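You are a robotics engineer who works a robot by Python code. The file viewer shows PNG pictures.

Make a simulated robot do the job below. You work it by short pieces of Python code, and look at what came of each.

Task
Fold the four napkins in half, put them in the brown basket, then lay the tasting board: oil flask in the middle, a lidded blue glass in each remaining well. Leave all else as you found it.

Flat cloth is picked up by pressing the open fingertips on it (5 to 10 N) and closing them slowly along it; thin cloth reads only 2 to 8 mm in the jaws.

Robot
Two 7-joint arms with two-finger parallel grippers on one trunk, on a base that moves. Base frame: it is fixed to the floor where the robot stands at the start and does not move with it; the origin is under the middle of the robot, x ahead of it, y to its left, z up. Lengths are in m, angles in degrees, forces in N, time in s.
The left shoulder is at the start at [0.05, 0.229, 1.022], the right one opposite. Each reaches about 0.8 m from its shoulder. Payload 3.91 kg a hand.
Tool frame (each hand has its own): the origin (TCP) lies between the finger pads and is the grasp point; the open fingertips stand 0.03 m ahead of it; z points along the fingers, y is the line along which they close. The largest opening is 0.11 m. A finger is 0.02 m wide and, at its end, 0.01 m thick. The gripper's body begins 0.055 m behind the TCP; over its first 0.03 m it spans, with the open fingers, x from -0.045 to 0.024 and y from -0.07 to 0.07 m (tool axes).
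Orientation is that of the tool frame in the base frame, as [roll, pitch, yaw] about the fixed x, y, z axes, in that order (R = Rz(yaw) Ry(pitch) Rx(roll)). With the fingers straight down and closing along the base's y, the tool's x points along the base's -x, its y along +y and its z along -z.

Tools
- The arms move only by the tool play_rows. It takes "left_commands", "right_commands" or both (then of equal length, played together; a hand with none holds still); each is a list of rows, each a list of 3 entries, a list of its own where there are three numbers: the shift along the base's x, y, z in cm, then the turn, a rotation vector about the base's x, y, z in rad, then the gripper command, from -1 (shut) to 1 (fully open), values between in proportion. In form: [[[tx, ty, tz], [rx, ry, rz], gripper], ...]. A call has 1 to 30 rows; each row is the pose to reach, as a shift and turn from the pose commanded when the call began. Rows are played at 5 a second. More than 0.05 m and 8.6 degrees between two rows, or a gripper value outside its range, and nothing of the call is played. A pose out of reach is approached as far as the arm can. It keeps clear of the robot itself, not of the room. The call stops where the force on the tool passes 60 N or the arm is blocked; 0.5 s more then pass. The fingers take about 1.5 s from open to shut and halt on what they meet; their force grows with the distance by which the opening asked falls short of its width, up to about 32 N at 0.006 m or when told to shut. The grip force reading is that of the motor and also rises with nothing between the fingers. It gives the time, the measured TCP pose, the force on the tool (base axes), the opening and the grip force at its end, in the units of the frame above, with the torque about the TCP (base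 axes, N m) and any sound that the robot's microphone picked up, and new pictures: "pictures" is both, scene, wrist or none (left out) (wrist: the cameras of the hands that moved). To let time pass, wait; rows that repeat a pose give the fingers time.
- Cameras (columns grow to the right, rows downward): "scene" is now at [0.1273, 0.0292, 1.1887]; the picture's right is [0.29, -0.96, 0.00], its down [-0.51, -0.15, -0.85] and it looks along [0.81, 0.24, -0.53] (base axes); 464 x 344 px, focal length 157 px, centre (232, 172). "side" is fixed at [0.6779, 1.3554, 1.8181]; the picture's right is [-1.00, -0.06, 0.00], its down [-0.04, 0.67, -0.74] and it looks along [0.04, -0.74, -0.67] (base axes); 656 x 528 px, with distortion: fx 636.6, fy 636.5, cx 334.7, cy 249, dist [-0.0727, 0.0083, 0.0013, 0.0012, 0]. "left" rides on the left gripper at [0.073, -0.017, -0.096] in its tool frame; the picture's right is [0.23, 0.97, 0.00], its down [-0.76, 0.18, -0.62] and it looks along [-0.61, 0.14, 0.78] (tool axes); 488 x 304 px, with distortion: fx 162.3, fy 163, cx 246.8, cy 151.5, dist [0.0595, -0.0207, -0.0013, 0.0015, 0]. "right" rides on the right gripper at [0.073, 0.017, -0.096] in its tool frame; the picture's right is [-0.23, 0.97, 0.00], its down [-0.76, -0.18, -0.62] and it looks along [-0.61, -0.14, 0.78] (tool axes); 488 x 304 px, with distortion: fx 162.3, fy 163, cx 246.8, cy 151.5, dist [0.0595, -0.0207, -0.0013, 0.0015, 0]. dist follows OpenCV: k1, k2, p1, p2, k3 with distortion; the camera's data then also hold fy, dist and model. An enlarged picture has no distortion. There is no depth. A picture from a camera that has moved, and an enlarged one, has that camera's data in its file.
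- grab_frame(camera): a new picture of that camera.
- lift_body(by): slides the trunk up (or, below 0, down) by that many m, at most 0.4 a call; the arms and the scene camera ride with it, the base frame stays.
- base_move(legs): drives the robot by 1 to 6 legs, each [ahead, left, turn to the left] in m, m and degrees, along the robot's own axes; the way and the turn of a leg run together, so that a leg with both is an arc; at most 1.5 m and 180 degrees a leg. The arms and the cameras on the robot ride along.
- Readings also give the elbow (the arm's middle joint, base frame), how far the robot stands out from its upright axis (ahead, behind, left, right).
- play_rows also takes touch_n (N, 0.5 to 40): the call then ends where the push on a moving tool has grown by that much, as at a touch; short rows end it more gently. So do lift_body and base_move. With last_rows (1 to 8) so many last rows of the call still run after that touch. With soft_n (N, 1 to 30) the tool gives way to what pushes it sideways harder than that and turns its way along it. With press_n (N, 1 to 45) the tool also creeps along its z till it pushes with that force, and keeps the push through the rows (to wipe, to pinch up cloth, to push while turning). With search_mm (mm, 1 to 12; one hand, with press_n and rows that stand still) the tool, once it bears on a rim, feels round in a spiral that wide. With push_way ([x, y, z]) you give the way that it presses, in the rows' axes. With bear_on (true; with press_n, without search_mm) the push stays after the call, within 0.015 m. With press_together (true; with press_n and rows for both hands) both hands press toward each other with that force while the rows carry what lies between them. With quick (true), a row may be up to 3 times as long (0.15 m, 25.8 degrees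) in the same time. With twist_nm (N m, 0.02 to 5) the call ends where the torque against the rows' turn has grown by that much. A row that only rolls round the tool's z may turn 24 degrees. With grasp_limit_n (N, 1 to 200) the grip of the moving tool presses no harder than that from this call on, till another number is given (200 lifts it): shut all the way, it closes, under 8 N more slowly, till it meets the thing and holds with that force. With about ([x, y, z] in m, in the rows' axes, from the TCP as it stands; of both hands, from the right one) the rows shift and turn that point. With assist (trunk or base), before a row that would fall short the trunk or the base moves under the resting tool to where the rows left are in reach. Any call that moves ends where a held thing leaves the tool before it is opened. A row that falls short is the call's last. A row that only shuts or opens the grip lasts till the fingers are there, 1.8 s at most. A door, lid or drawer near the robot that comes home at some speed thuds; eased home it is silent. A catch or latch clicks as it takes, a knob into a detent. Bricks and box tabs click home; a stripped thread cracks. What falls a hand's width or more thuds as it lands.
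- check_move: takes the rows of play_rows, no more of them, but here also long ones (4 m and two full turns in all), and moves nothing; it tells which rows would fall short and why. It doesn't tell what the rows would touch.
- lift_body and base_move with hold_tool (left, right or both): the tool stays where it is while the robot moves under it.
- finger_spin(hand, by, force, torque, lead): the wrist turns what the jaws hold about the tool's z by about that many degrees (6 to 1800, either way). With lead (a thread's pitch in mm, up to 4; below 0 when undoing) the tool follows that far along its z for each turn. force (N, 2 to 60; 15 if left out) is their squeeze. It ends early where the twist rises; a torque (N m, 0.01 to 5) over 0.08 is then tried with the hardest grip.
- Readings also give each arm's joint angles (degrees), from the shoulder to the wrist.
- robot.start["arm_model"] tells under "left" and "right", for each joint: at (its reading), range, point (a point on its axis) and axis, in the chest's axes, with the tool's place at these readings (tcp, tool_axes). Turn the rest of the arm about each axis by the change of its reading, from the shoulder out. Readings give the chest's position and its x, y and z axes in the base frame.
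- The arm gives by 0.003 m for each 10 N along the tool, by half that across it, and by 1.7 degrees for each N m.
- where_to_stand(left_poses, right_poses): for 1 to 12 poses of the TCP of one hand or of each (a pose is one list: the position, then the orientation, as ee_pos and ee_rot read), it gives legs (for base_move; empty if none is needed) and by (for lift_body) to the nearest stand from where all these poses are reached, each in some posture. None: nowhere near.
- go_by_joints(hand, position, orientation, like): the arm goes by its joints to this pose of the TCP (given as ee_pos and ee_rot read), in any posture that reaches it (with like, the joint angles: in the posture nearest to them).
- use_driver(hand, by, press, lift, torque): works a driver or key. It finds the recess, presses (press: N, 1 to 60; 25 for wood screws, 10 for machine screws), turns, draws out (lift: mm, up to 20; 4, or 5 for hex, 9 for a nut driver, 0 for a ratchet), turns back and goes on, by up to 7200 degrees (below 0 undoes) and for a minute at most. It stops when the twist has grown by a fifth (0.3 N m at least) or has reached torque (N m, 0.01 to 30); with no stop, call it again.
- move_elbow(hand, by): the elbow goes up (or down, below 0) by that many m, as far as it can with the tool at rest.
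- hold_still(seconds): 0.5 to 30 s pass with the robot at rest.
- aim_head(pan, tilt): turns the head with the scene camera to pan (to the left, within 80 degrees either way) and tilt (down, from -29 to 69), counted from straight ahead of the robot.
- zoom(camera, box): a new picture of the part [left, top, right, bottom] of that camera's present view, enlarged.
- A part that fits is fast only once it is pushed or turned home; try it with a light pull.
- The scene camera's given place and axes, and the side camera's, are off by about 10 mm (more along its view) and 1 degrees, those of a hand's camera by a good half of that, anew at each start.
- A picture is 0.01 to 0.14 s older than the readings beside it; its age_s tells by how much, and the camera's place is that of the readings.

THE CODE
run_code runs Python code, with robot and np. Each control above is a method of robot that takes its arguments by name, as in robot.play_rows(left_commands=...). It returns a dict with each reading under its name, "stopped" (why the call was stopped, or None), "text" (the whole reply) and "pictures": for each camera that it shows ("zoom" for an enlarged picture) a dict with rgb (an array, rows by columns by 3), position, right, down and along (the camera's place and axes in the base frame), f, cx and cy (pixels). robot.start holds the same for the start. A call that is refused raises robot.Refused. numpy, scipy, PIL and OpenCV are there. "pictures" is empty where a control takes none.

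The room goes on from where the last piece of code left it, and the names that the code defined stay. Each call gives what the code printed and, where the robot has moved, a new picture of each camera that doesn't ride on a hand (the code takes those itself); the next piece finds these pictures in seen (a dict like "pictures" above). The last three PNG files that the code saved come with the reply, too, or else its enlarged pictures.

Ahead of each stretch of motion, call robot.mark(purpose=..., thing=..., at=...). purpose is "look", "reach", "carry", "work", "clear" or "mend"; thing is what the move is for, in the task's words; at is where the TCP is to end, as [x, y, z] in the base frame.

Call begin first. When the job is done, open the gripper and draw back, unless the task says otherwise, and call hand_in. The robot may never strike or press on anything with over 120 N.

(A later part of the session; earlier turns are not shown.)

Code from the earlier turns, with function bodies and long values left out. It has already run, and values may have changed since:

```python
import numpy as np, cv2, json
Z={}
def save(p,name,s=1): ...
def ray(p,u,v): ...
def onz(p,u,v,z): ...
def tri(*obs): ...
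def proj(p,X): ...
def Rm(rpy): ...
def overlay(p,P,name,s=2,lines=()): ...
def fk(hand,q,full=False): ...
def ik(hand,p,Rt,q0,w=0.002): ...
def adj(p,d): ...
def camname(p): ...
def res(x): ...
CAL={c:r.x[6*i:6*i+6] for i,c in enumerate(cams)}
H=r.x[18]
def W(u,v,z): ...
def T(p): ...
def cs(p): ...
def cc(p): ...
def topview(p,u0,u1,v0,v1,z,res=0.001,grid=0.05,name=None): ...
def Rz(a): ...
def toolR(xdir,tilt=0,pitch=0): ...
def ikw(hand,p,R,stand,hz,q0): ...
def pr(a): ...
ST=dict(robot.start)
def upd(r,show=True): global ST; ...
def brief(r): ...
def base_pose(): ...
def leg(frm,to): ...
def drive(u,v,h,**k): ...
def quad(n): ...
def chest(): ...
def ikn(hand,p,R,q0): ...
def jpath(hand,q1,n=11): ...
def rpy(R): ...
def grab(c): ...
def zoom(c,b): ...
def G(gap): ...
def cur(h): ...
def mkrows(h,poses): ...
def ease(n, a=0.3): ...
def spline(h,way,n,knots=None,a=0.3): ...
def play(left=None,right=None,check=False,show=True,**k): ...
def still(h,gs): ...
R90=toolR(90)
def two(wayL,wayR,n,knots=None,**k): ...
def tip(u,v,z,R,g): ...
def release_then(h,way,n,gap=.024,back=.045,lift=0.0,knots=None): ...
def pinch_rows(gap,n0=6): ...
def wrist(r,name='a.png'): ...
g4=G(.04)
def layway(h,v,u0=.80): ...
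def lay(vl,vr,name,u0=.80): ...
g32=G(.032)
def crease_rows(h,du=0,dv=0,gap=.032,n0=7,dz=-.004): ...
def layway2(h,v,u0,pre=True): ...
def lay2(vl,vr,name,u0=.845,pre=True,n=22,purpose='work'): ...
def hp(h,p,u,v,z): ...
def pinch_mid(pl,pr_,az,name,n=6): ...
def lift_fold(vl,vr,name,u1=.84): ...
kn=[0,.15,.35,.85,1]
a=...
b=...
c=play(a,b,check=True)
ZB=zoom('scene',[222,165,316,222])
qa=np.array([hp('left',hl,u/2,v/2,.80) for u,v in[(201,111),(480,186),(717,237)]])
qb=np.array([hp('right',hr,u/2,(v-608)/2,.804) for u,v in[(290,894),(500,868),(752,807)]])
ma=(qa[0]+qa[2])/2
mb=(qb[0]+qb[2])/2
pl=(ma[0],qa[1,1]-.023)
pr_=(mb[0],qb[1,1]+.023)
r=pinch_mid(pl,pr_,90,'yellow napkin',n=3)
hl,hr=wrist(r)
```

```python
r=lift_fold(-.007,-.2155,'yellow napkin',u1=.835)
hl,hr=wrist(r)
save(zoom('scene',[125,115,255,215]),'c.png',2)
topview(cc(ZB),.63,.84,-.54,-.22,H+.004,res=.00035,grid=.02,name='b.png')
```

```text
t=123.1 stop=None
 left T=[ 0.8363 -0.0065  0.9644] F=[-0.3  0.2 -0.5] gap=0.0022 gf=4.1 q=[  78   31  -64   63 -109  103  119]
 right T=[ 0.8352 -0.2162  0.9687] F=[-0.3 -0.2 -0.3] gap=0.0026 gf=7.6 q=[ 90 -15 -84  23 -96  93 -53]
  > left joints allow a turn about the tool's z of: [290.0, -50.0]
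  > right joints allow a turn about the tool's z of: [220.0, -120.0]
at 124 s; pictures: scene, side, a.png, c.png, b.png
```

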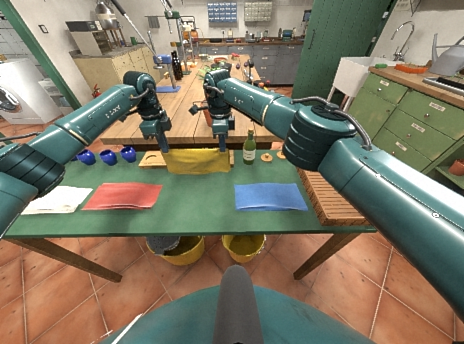

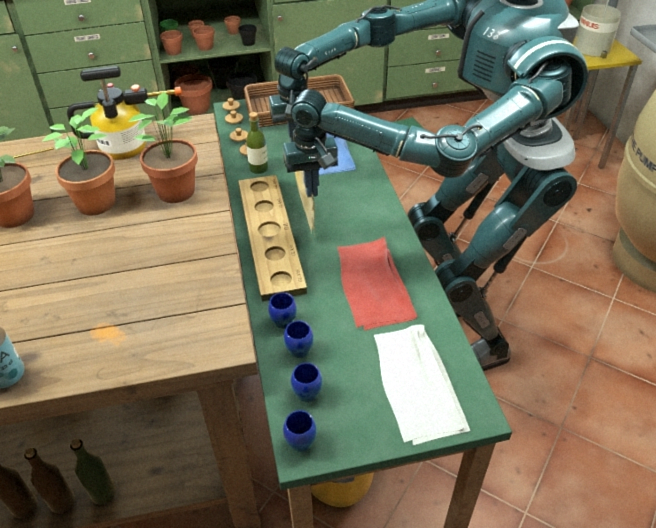

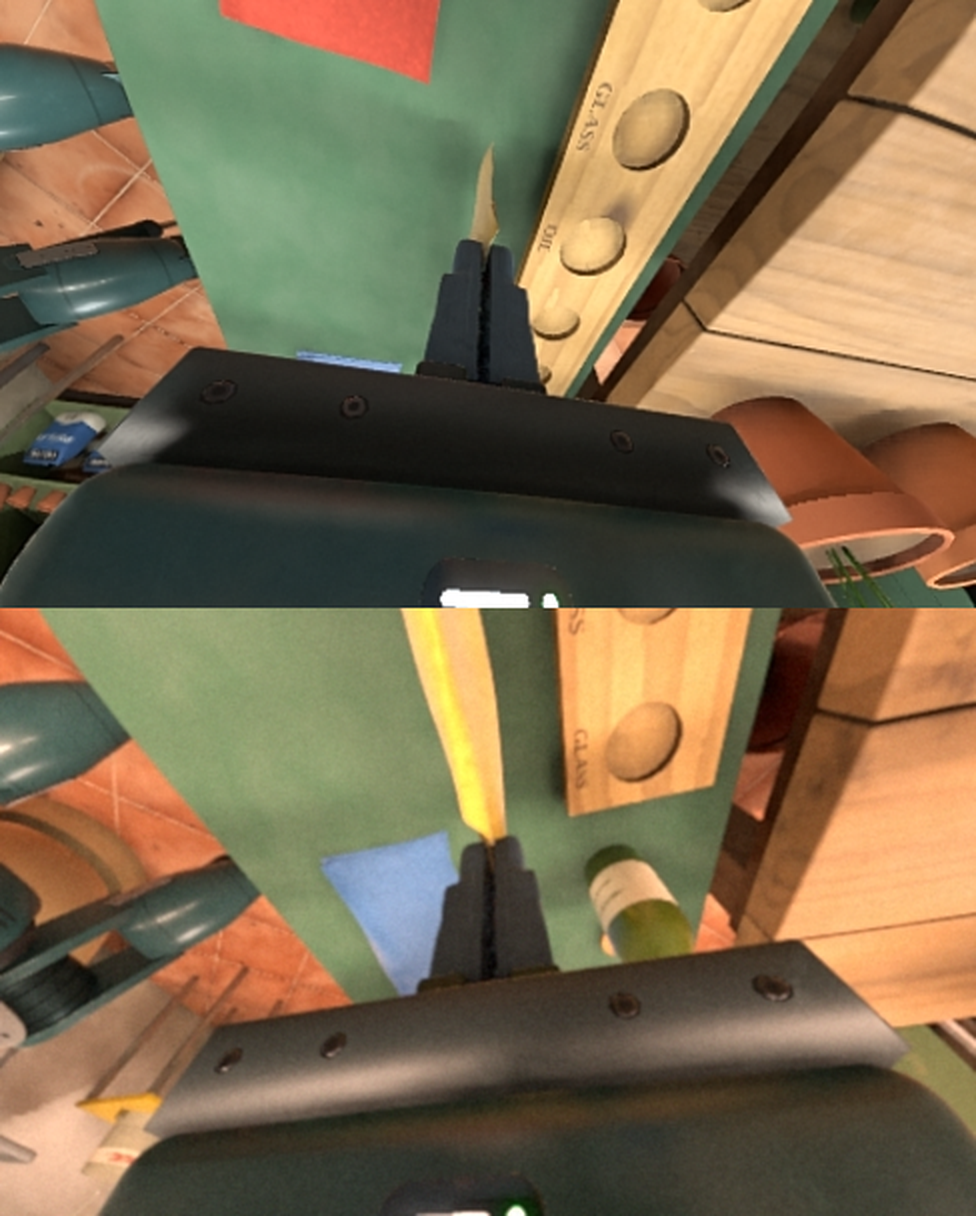

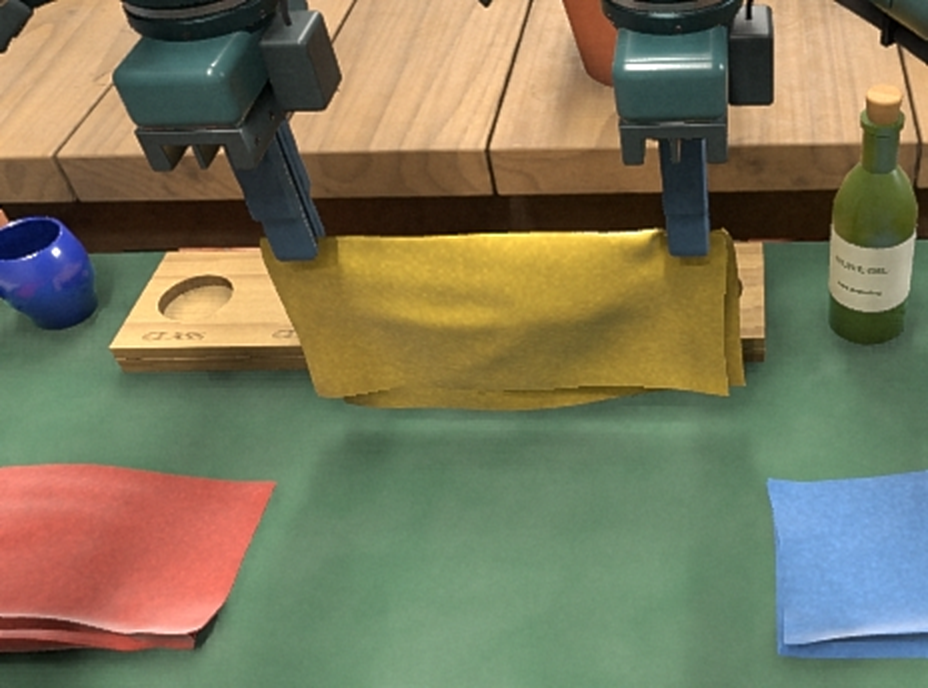

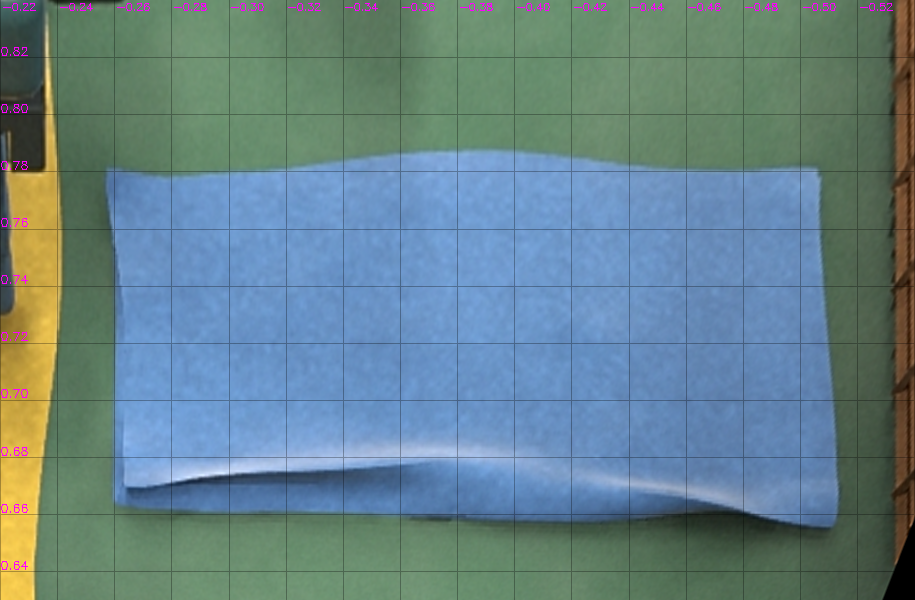

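```python
r=lay2(-.007,-.2155,'yellow napkin',u0=.836,pre=False,n=18)
assert r['stopped'] is None
kn=[0,.15,.35,.85,1]
a=release_then('left',[(W(.655,-.05,.917),toolR(90,-14),g32),(W(.666,-.266,.90),R90,g32),(W(.666,-.280,.85),R90,g32)],19,knots=kn,gap=.02)
b=release_then('right',[(W(.655,-.258,.921),toolR(90,-14),g32),(W(.665,-.474,.904),R90,g32),(W(.665,-.488,.854),R90,g32)],19,knots=kn,gap=.02)
c=play(a,b,check=True)
assert 'every row' in c['text']
robot.mark(purpose='reach',thing='blue napkin',at=list(W(.666,-.28,.83)))
r=play(a,b,pictures='wrist')
hl,hr=wrist(r)
save(zoom('side',[300,160,420,260]),'b.png',1.5)
save(zoom('scene',[135,150,255,240]),'c.png',2)
```

```text
every row is in reach
t=128.0 stop=None
 left T=[ 0.6638 -0.007   0.8441] F=[ 0.2  0.3 -0.1] gap=0.0022 gf=3.4 q=[  46   62  -66  125 -136   77  153]
 right T=[ 0.6643 -0.216   0.848 ] F=[0.  0.1 0.2] gap=0.0026 gf=7.5 q=[  79    9 -101  102 -128   83    8]
  > left joints allow a turn about the tool's z of: [350.0, -20.0]
  > right joints allow a turn about the tool's z of: [190.0, -200.0]
every row is in reach
t=132.8 stop=None
 left T=[ 0.6662 -0.2799  0.8505] F=[ 0.1  0.2 -0.1] gap=0.0312 gf=0.0 q=[  61    8  -74   89 -119  100  164]
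 right T=[ 0.6655 -0.4882  0.8542] F=[ 0.  -0.2 -0.2] gap=0.0314 gf=0.1 q=[  76   54  -91  109 -102   81  -35]
  > left joints allow a turn about the tool's z of: [340.0, -20.0]
  > right joints allow a turn about the tool's z of: [210.0, -130.0]
at 133 s; pictures: scene, side, a.png, b.png, c.png
```

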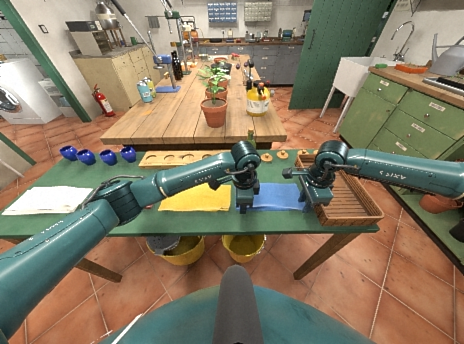

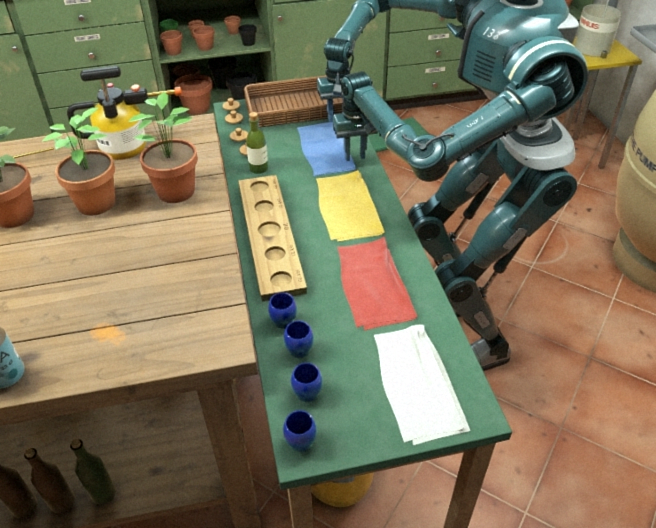

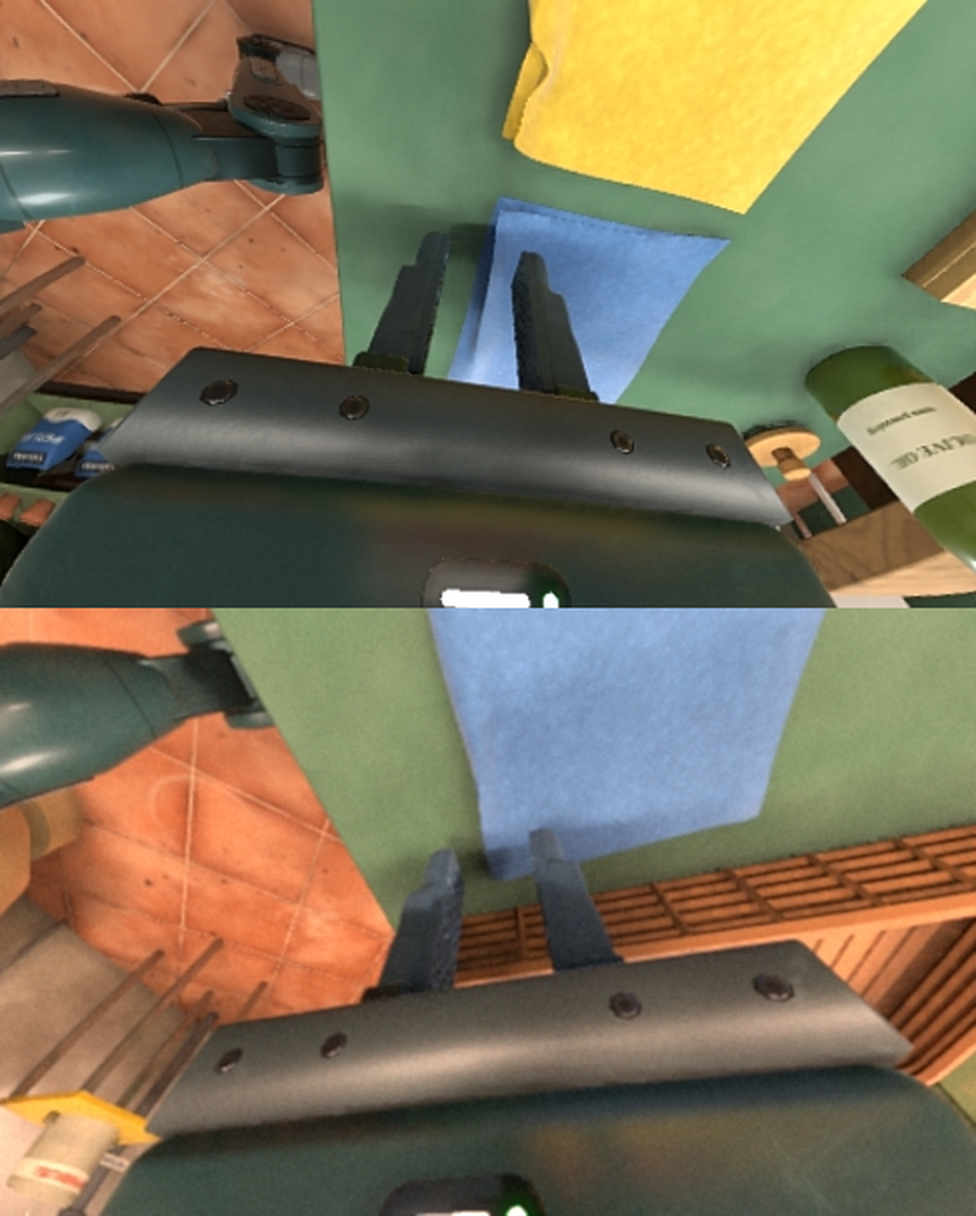

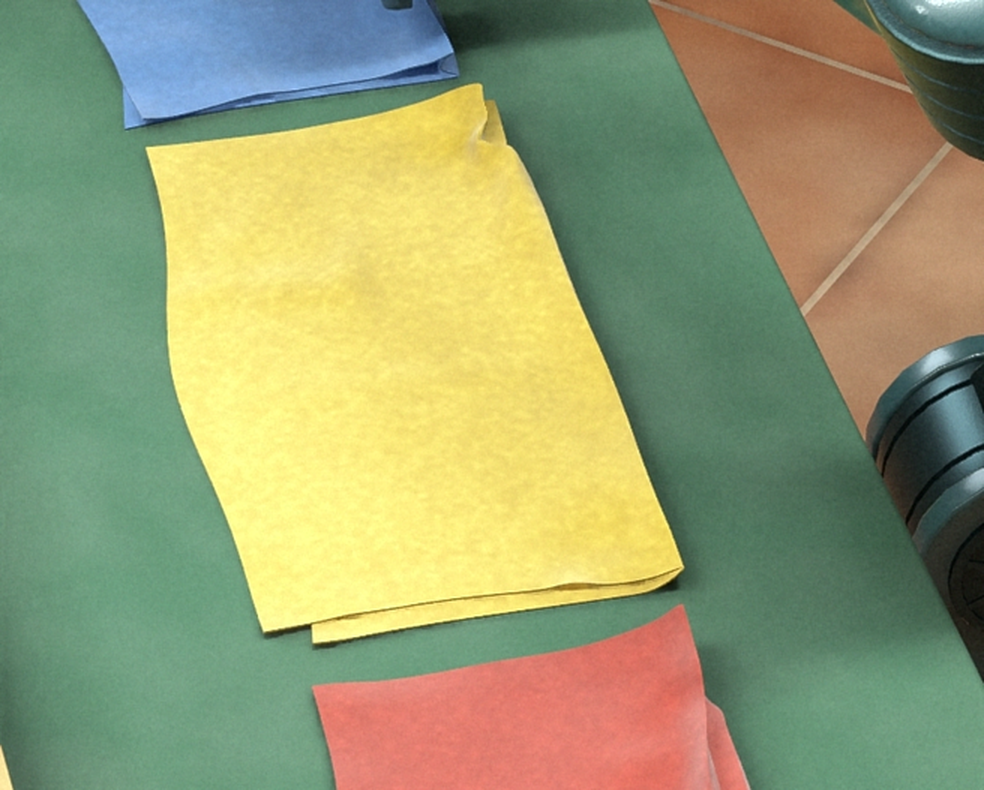

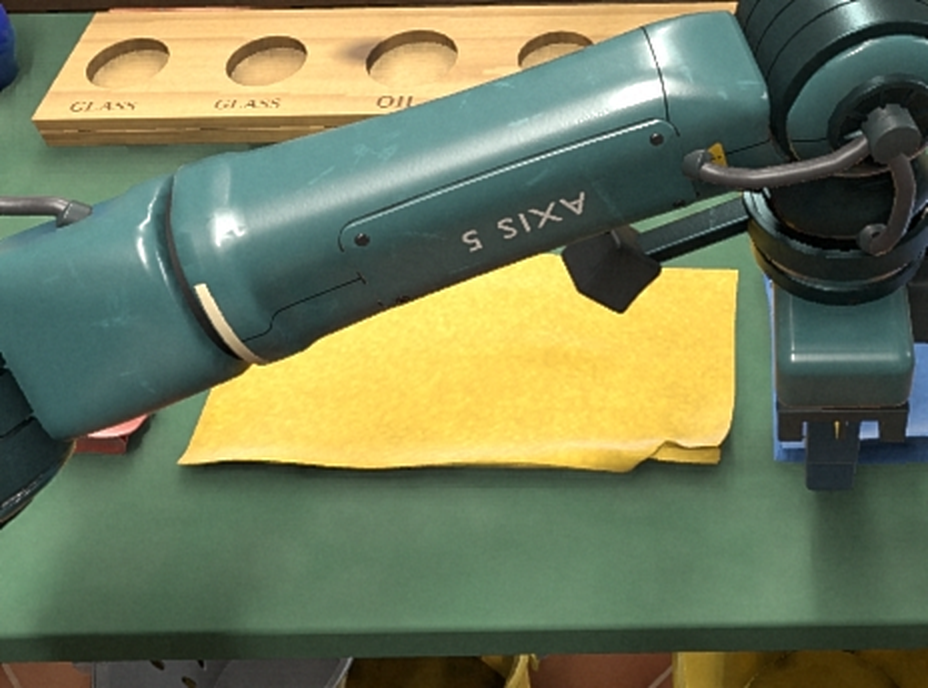

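```python
def crease_pinch(pxl,pxr,name,e=.020,dvl=0,dvr=0,lim=.009):
    cl=hp('left',hl,pxl[0]/2,pxl[1]/2,.804);cr=hp('right',hr,pxr[0]/2,(pxr[1]-608)/2,.808)
    dl=cl[0]+e-.016-T(cur('left')[0])[0];dr=cr[0]+e-.016-T(cur('right')[0])[0]
    print(cl,cr,dl,dr);assert abs(dl)<lim and abs(dr)<lim
    robot.mark(purpose='reach',thing=name,at=list(W(cl[0]+e,T(cur('left')[0])[1],.83)))
    dzl=.840-cur('left')[0][2];dzr=.844-cur('right')[0][2]
    A=crease_rows('left',dl,dvl,dz=dzl);B=crease_rows('right',dr,dvr,dz=dzr)
    for rows,h in((A,'left'),(B,'right')):   # shift sideways first, sink second
        p,R,g_=rows[0];rows[0]=(np.r_[p[:2],(p[2]+2*cur(h)[0][2])/3],R,g_)
    return play(A,B,press_n=6,pictures='wrist')
r=crease_pinch((490,228),(482,835),'blue napkin',e=.021)
hl,hr=wrist(r)
save(zoom('scene',[222,165,316,235]),'c.png',2)
```

```text
[ 0.6682 -0.2699  0.804 ] [ 0.6611 -0.4821  0.808 ] 0.0069879737678946174 0.0005884076506418312
t=136.4 stop=None
 left T=[ 0.686  -0.2811  0.8301] F=[-4.3 -0.3  6.4] gap=0.0024 gf=3.4 q=[  61    7  -74   82 -120   97  160]
 right T=[ 0.6787 -0.4873  0.8344] F=[-3.1  0.5  4.2] gap=0.0070 gf=16.2 q=[  74   51  -91  104 -103   79  -37]
  > left joints allow a turn about the tool's z of: [330.0, -30.0]
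  > right joints allow a turn about the tool's z of: [210.0, -130.0]
at 136 s; pictures: scene, side, a.png, c.png
```

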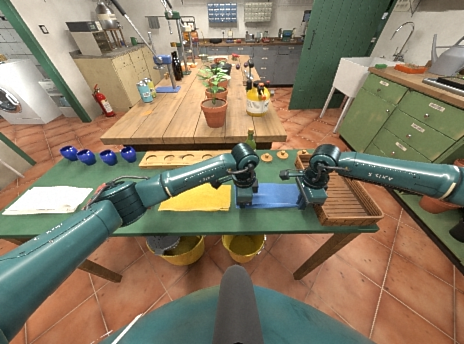

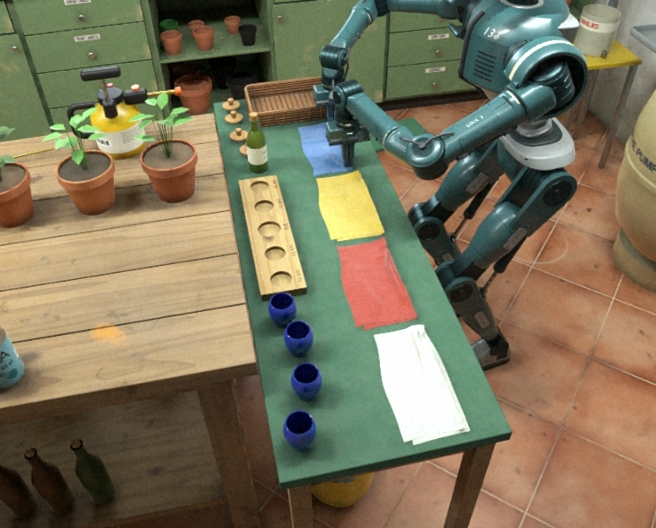

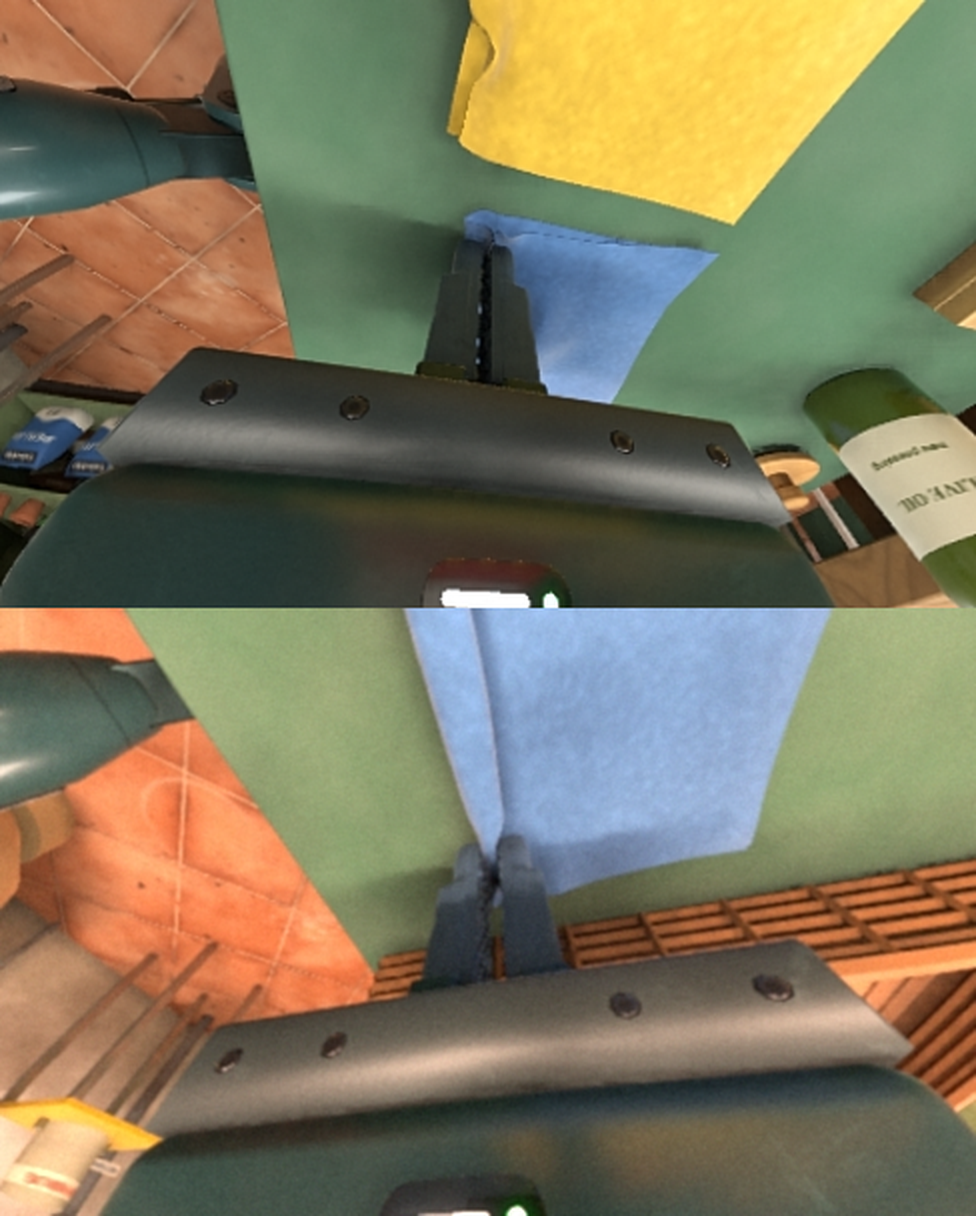

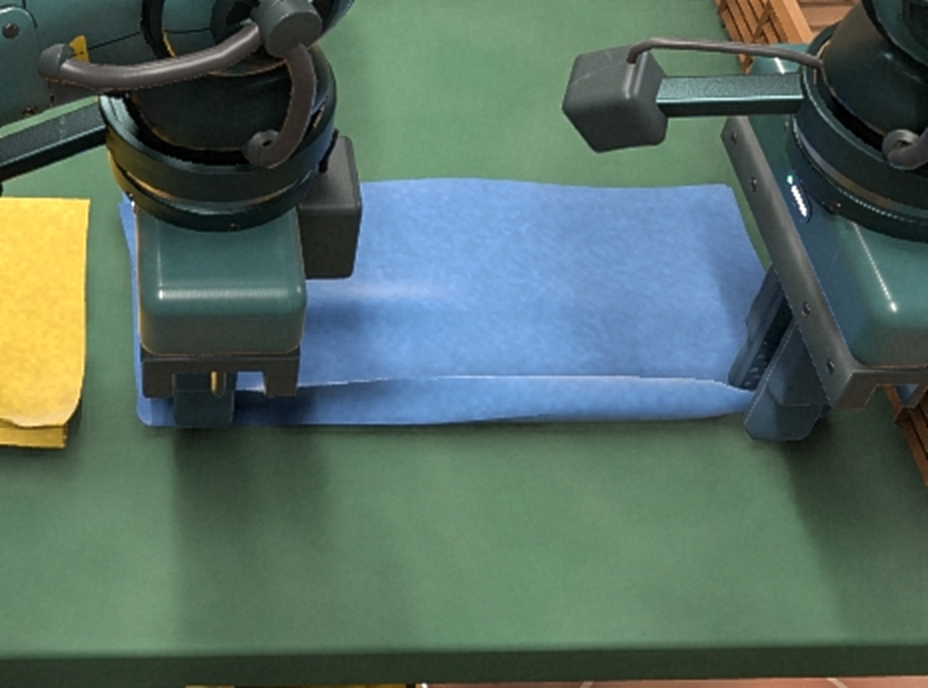

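```python
brief(ST)
def lift_carry(name,u1=.76,z1=1.015):
    (pl,Rl),(pr_,Rr_)=cur('left'),cur('right');tl,tr=T(pl),T(pr_)
    D=np.linalg.norm((tl-tr)[:2])-.001;vm=(tl[1]+tr[1])/2;vl=vm+D/2;vr=vm-D/2
    robot.mark(purpose='carry',thing=name,at=list(W(.865,-.585,.86)))
    return two([(W(tl[0]+.016,(tl[1]+vl)/2,.885),Rl,-1),(W(u1-.01,vl,.96),R90,-1),(W(u1,vl,z1),R90,-1)],
               [(W(tr[0]+.016,(tr[1]+vr)/2,.889),Rr_,-1),(W(u1-.01,vr,.964),R90,-1),(W(u1,vr,z1+.004),R90,-1)],14,knots=[0,.28,.72,1],pictures='wrist')
r=lift_carry('blue napkin')
hl,hr=wrist(r)
save(zoom('scene',[205,105,345,215]),'c.png',2)
save(zoom('side',[250,50,390,180]),'b.png',1.5)
```

```text
t=136.4 stop=None
 left T=[ 0.686  -0.2811  0.8301] F=[-4.3 -0.3  6.4] gap=0.0024 gf=3.4 q=[  61    7  -74   82 -120   97  160]
 right T=[ 0.6787 -0.4873  0.8344] F=[-3.1  0.5  4.2] gap=0.0070 gf=16.2 q=[  74   51  -91  104 -103   79  -37]
  > left joints allow a turn about the tool's z of: [330.0, -30.0]
  > right joints allow a turn about the tool's z of: [210.0, -130.0]
t=139.5 stop=None
 left T=[ 0.7618 -0.2804  1.0119] F=[-0.1  0.  -0.2] gap=0.0024 gf=4.1 q=[  87    2  -72   65 -101  105  152]
 right T=[ 0.7616 -0.4878  1.0165] F=[-0.4 -0.4  0. ] gap=0.0067 gf=15.9 q=[ 92  42 -82  85 -89 100 -48]
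  > left joints allow a turn about the tool's z of: [320.0, -20.0]
  > right joints allow a turn about the tool's z of: [220.0, -120.0]
at 140 s; pictures: scene, side, a.png, c.png, b.png
```

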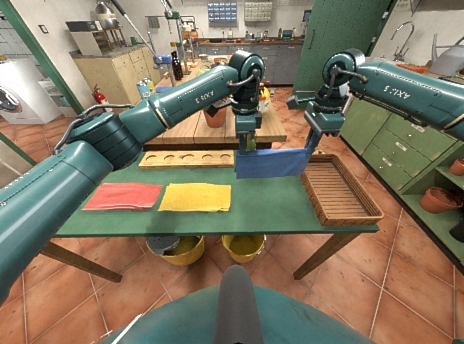

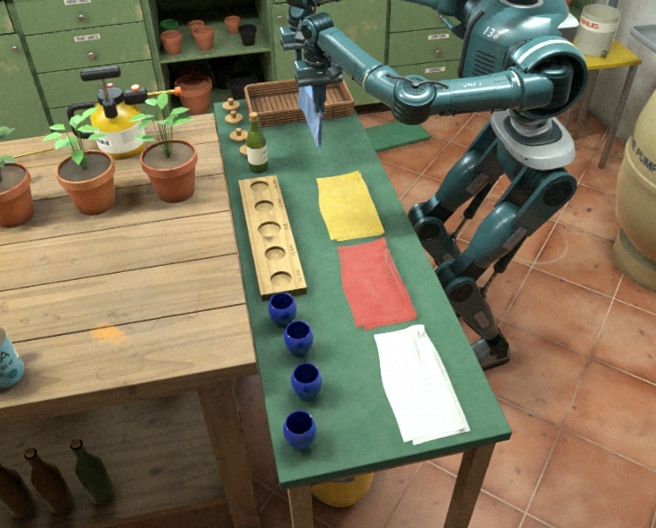

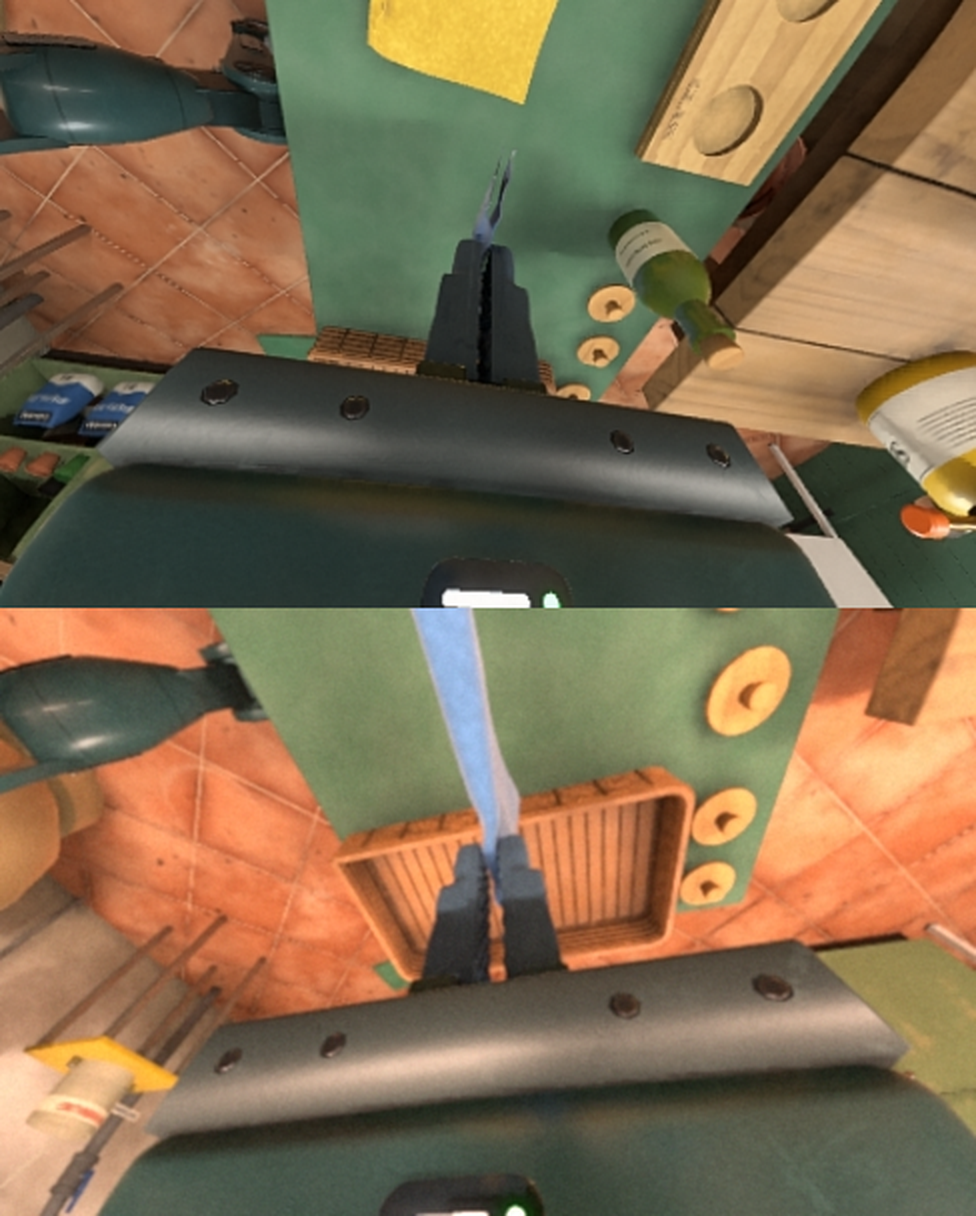

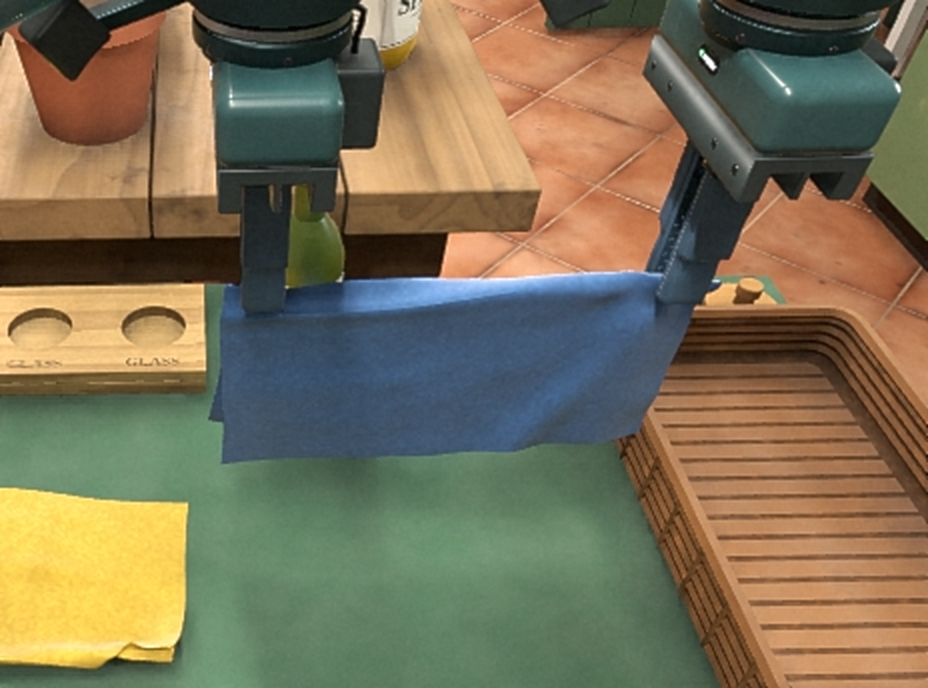

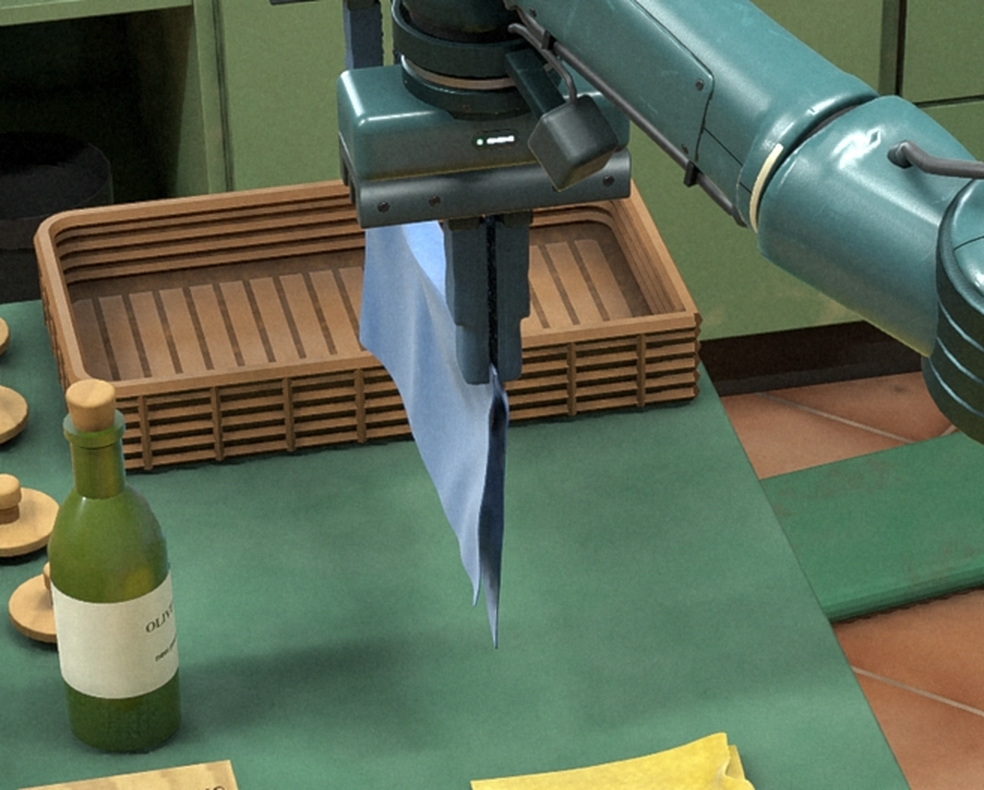

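```python
brief(ST)
zb=zoom('scene',[290,145,395,232]);save(zb,'a.png',2)
topview(cc(zb),.58,.95,-.76,-.50,.845,res=.0004,grid=.02,name='b.png')
topview(cs(Z['side1']),.58,.95,-.76,-.50,.845,res=.0004,grid=.02,name='c.png')
```

```text
t=139.5 stop=None
 left T=[ 0.7618 -0.2804  1.0119] F=[-0.1  0.  -0.2] gap=0.0024 gf=4.1 q=[  87    2  -72   65 -101  105  152]
 right T=[ 0.7616 -0.4878  1.0165] F=[-0.4 -0.4  0. ] gap=0.0067 gf=15.9 q=[ 92  42 -82  85 -89 100 -48]
  > left joints allow a turn about the tool's z of: [320.0, -20.0]
  > right joints allow a turn about the tool's z of: [220.0, -120.0]
at 140 s; pictures: a.png, b.png, c.png
```

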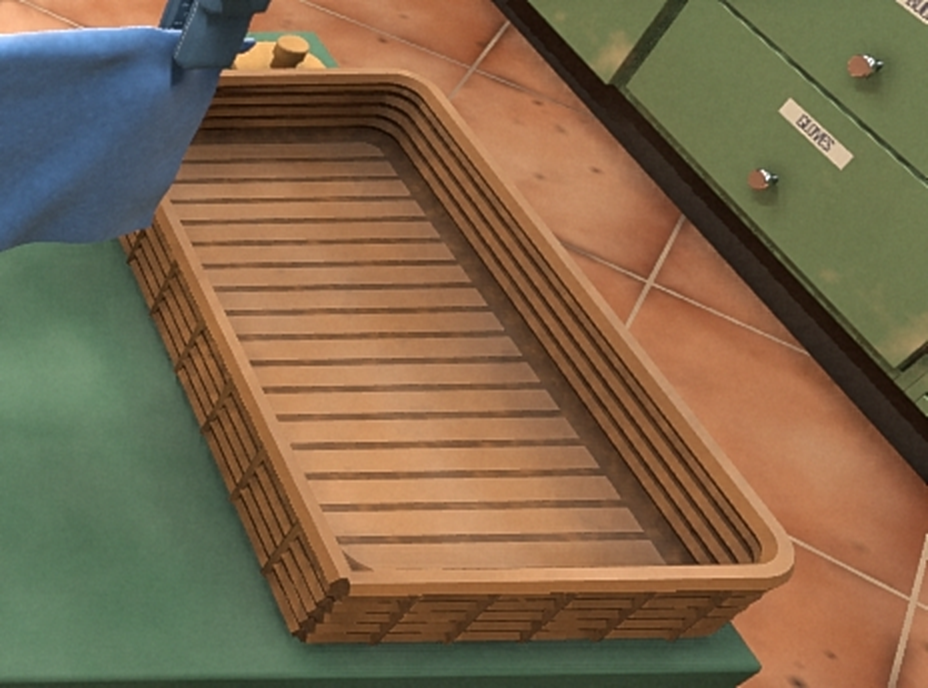

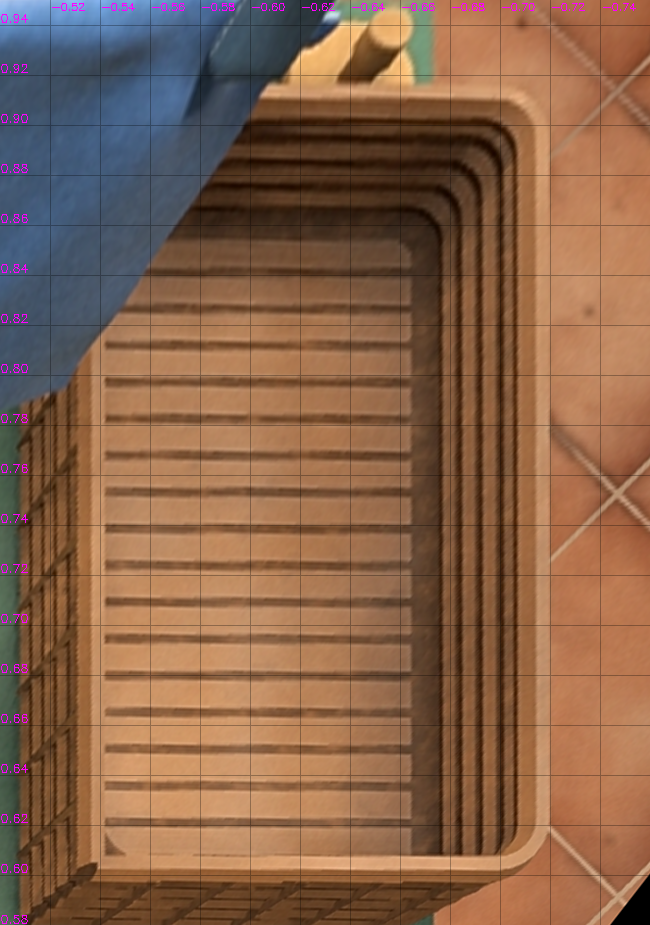

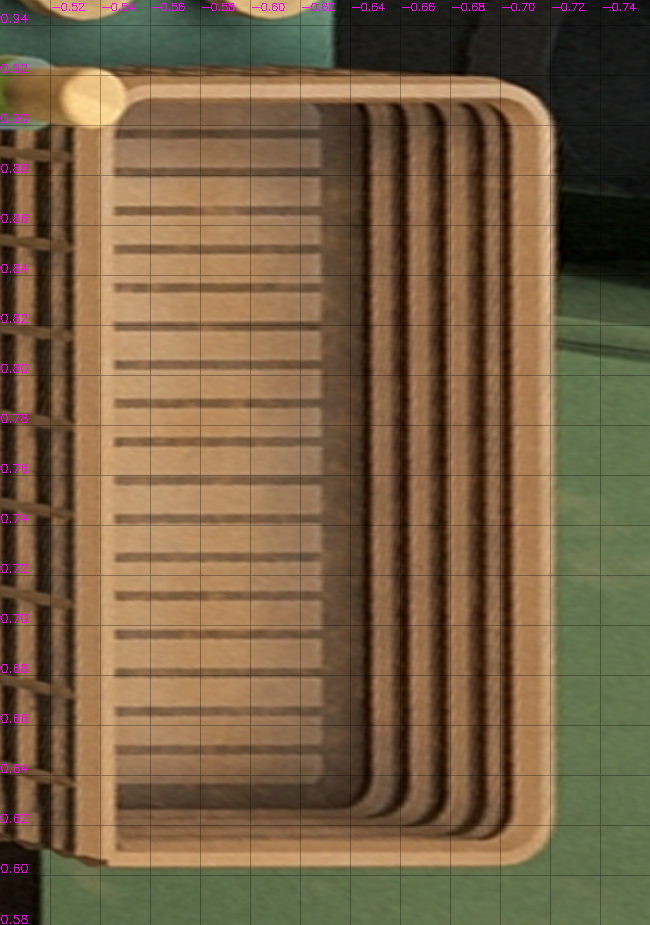

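```python
BU,BVR,BVL=.759,-.711,-.541   # middle, right and left inner walls
PATHB=[(-.035,.140,-4),(.015,.118,-7),(.06,.096,-11),(.098,.070,-15),(.123,.046,-18),(.134,.027,-20)]
for st_ in((.33,-.51,-25),(.32,-.50,-30)):
    ql=ST['left_joint angles'][:6]+[70];qr=ST['right_joint angles'][:6]+[30]
    for d,hh,tl in PATHB[::1]:
        R=toolR(0,tl)
        a=ikw('left',tip(BU+.1035,BVR+d,.803+hh,R,0)[0],R,st_,1.1414,ql);b=ikw('right',tip(BU-.1035,BVR+d,.807+hh,R,0)[0],R,st_,1.1414,qr);ql=a[0];qr=b[0]
        print(st_,d,pr(a),'|',pr(b))
```

```text
(0.33, -0.51, -25) -0.035 [  84    3  -72   53 -104   96   72] e=0.000 0.0 [ 0.75 -0.46  1.11] | [ 89  28 -85 111 -91  98  58] e=0.000 0.0 [ 0.48 -0.97  1.14]
(0.33, -0.51, -25) 0.015 [  78   16  -71   70 -104   94   76] e=0.000 0.0 [ 0.77 -0.39  1.09] | [ 88  18 -88 110 -94  99  66] e=0.000 0.0 [ 0.52 -0.94  1.13]
(0.33, -0.51, -25) 0.06 [  73   27  -69   83 -104   90   76] e=0.000 0.0 [ 0.77 -0.33  1.07] | [ 87   8 -91 106 -97 100  73] e=0.000 0.0 [ 0.55 -0.89  1.12]
(0.33, -0.51, -25) 0.098 [  67   36  -68   91 -104   84   75] e=0.000 0.0 [ 0.76 -0.27  1.05] | [ 85  -2 -95 100 -99 100  77] e=0.000 0.0 [ 0.57 -0.84  1.11]
(0.33, -0.51, -25) 0.123 [  63   42  -67   94 -104   78   72] e=0.000 0.0 [ 0.75 -0.24  1.04] | [  83   -8  -99   95 -101  101   79] e=0.000 0.0 [ 0.58 -0.81  1.1 ]
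(0.33, -0.51, -25) 0.134 [  59   45  -66   95 -104   74   70] e=0.000 0.0 [ 0.74 -0.23  1.03] | [  81  -12 -101   91 -103  100   79] e=0.000 0.0 [ 0.58 -0.79  1.09]
(0.32, -0.5, -30) -0.035 [  83    9  -71   56 -105   97   74] e=0.000 0.0 [ 0.76 -0.45  1.11] | [ 90  22 -85 104 -92  98  52] e=0.000 0.0 [ 0.46 -0.95  1.14]
(0.32, -0.5, -30) 0.015 [  78   22  -70   73 -104   94   77] e=0.000 0.0 [ 0.78 -0.39  1.09] | [ 88  13 -88 103 -95  98  60] e=0.000 0.0 [ 0.49 -0.92  1.13]
(0.32, -0.5, -30) 0.06 [  72   33  -68   85 -104   90   78] e=0.000 0.0 [ 0.78 -0.32  1.07] | [ 87   3 -91 100 -97  99  66] e=0.000 0.0 [ 0.52 -0.88  1.13]
(0.32, -0.5, -30) 0.098 [  66   42  -66   92 -104   83   76] e=0.000 0.0 [ 0.77 -0.27  1.05] | [  85   -6  -95   95 -100  100   71] e=0.000 0.0 [ 0.54 -0.83  1.11]
(0.32, -0.5, -30) 0.123 [  61   48  -66   96 -103   77   73] e=0.000 0.0 [ 0.76 -0.24  1.04] | [  83  -12  -99   89 -102  100   73] e=0.000 0.0 [ 0.55 -0.8   1.1 ]
(0.32, -0.5, -30) 0.134 [  58   50  -65   97 -103   72   71] e=0.000 0.0 [ 0.75 -0.22  1.04] | [  81  -16 -102   86 -103   99   73] e=0.000 0.0 [ 0.55 -0.78  1.09]
at 140 s; pictures: none, as the robot has not moved
```

```python
STC=(.33,-.51,-24)
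robot.mark(purpose='carry',thing='blue napkin',at=list(W(.8625,-.588,.86)))
r=drive(*STC)
zb=zoom('scene',[130,130,290,260]);save(zb,'a.png',2)
def rimlines(du=0,dv=0,z=.845): return [[W(.608+du,-.543+dv,z),W(.910+du,-.543+dv,z),W(.910+du,-.713+dv,z),W(.608+du,-.713+dv,z),W(.608+du,-.543+dv,z)]]
topview(cc(zb),.58,.95,-.76,-.50,.845,res=.0004,grid=.02,name='b.png')
hl=grab('left');hr=grab('right');overlay(adj(hl,CAL['left']),[],'c.png',2,rimlines(z=.846))
```

```text
leg [  0.14   -0.239 -23.2  ]
t=143.1 stop=None
 left T=[ 0.7936 -0.746   1.0118] F=[-0.   0.2 -0.2] gap=0.0024 gf=4.2 q=[  86    2  -72   65 -101  104  152]
 right T=[ 0.7137 -0.9372  1.0171] F=[-0.2 -0.3  0. ] gap=0.0070 gf=16.2 q=[ 92  42 -82  85 -89 100 -48]
base [  0.3271  -0.5153 -23.8   ] chest [0.4604, -0.4014, 1.1422]
at 144 s; pictures: scene, side, a.png, b.png, c.png
```

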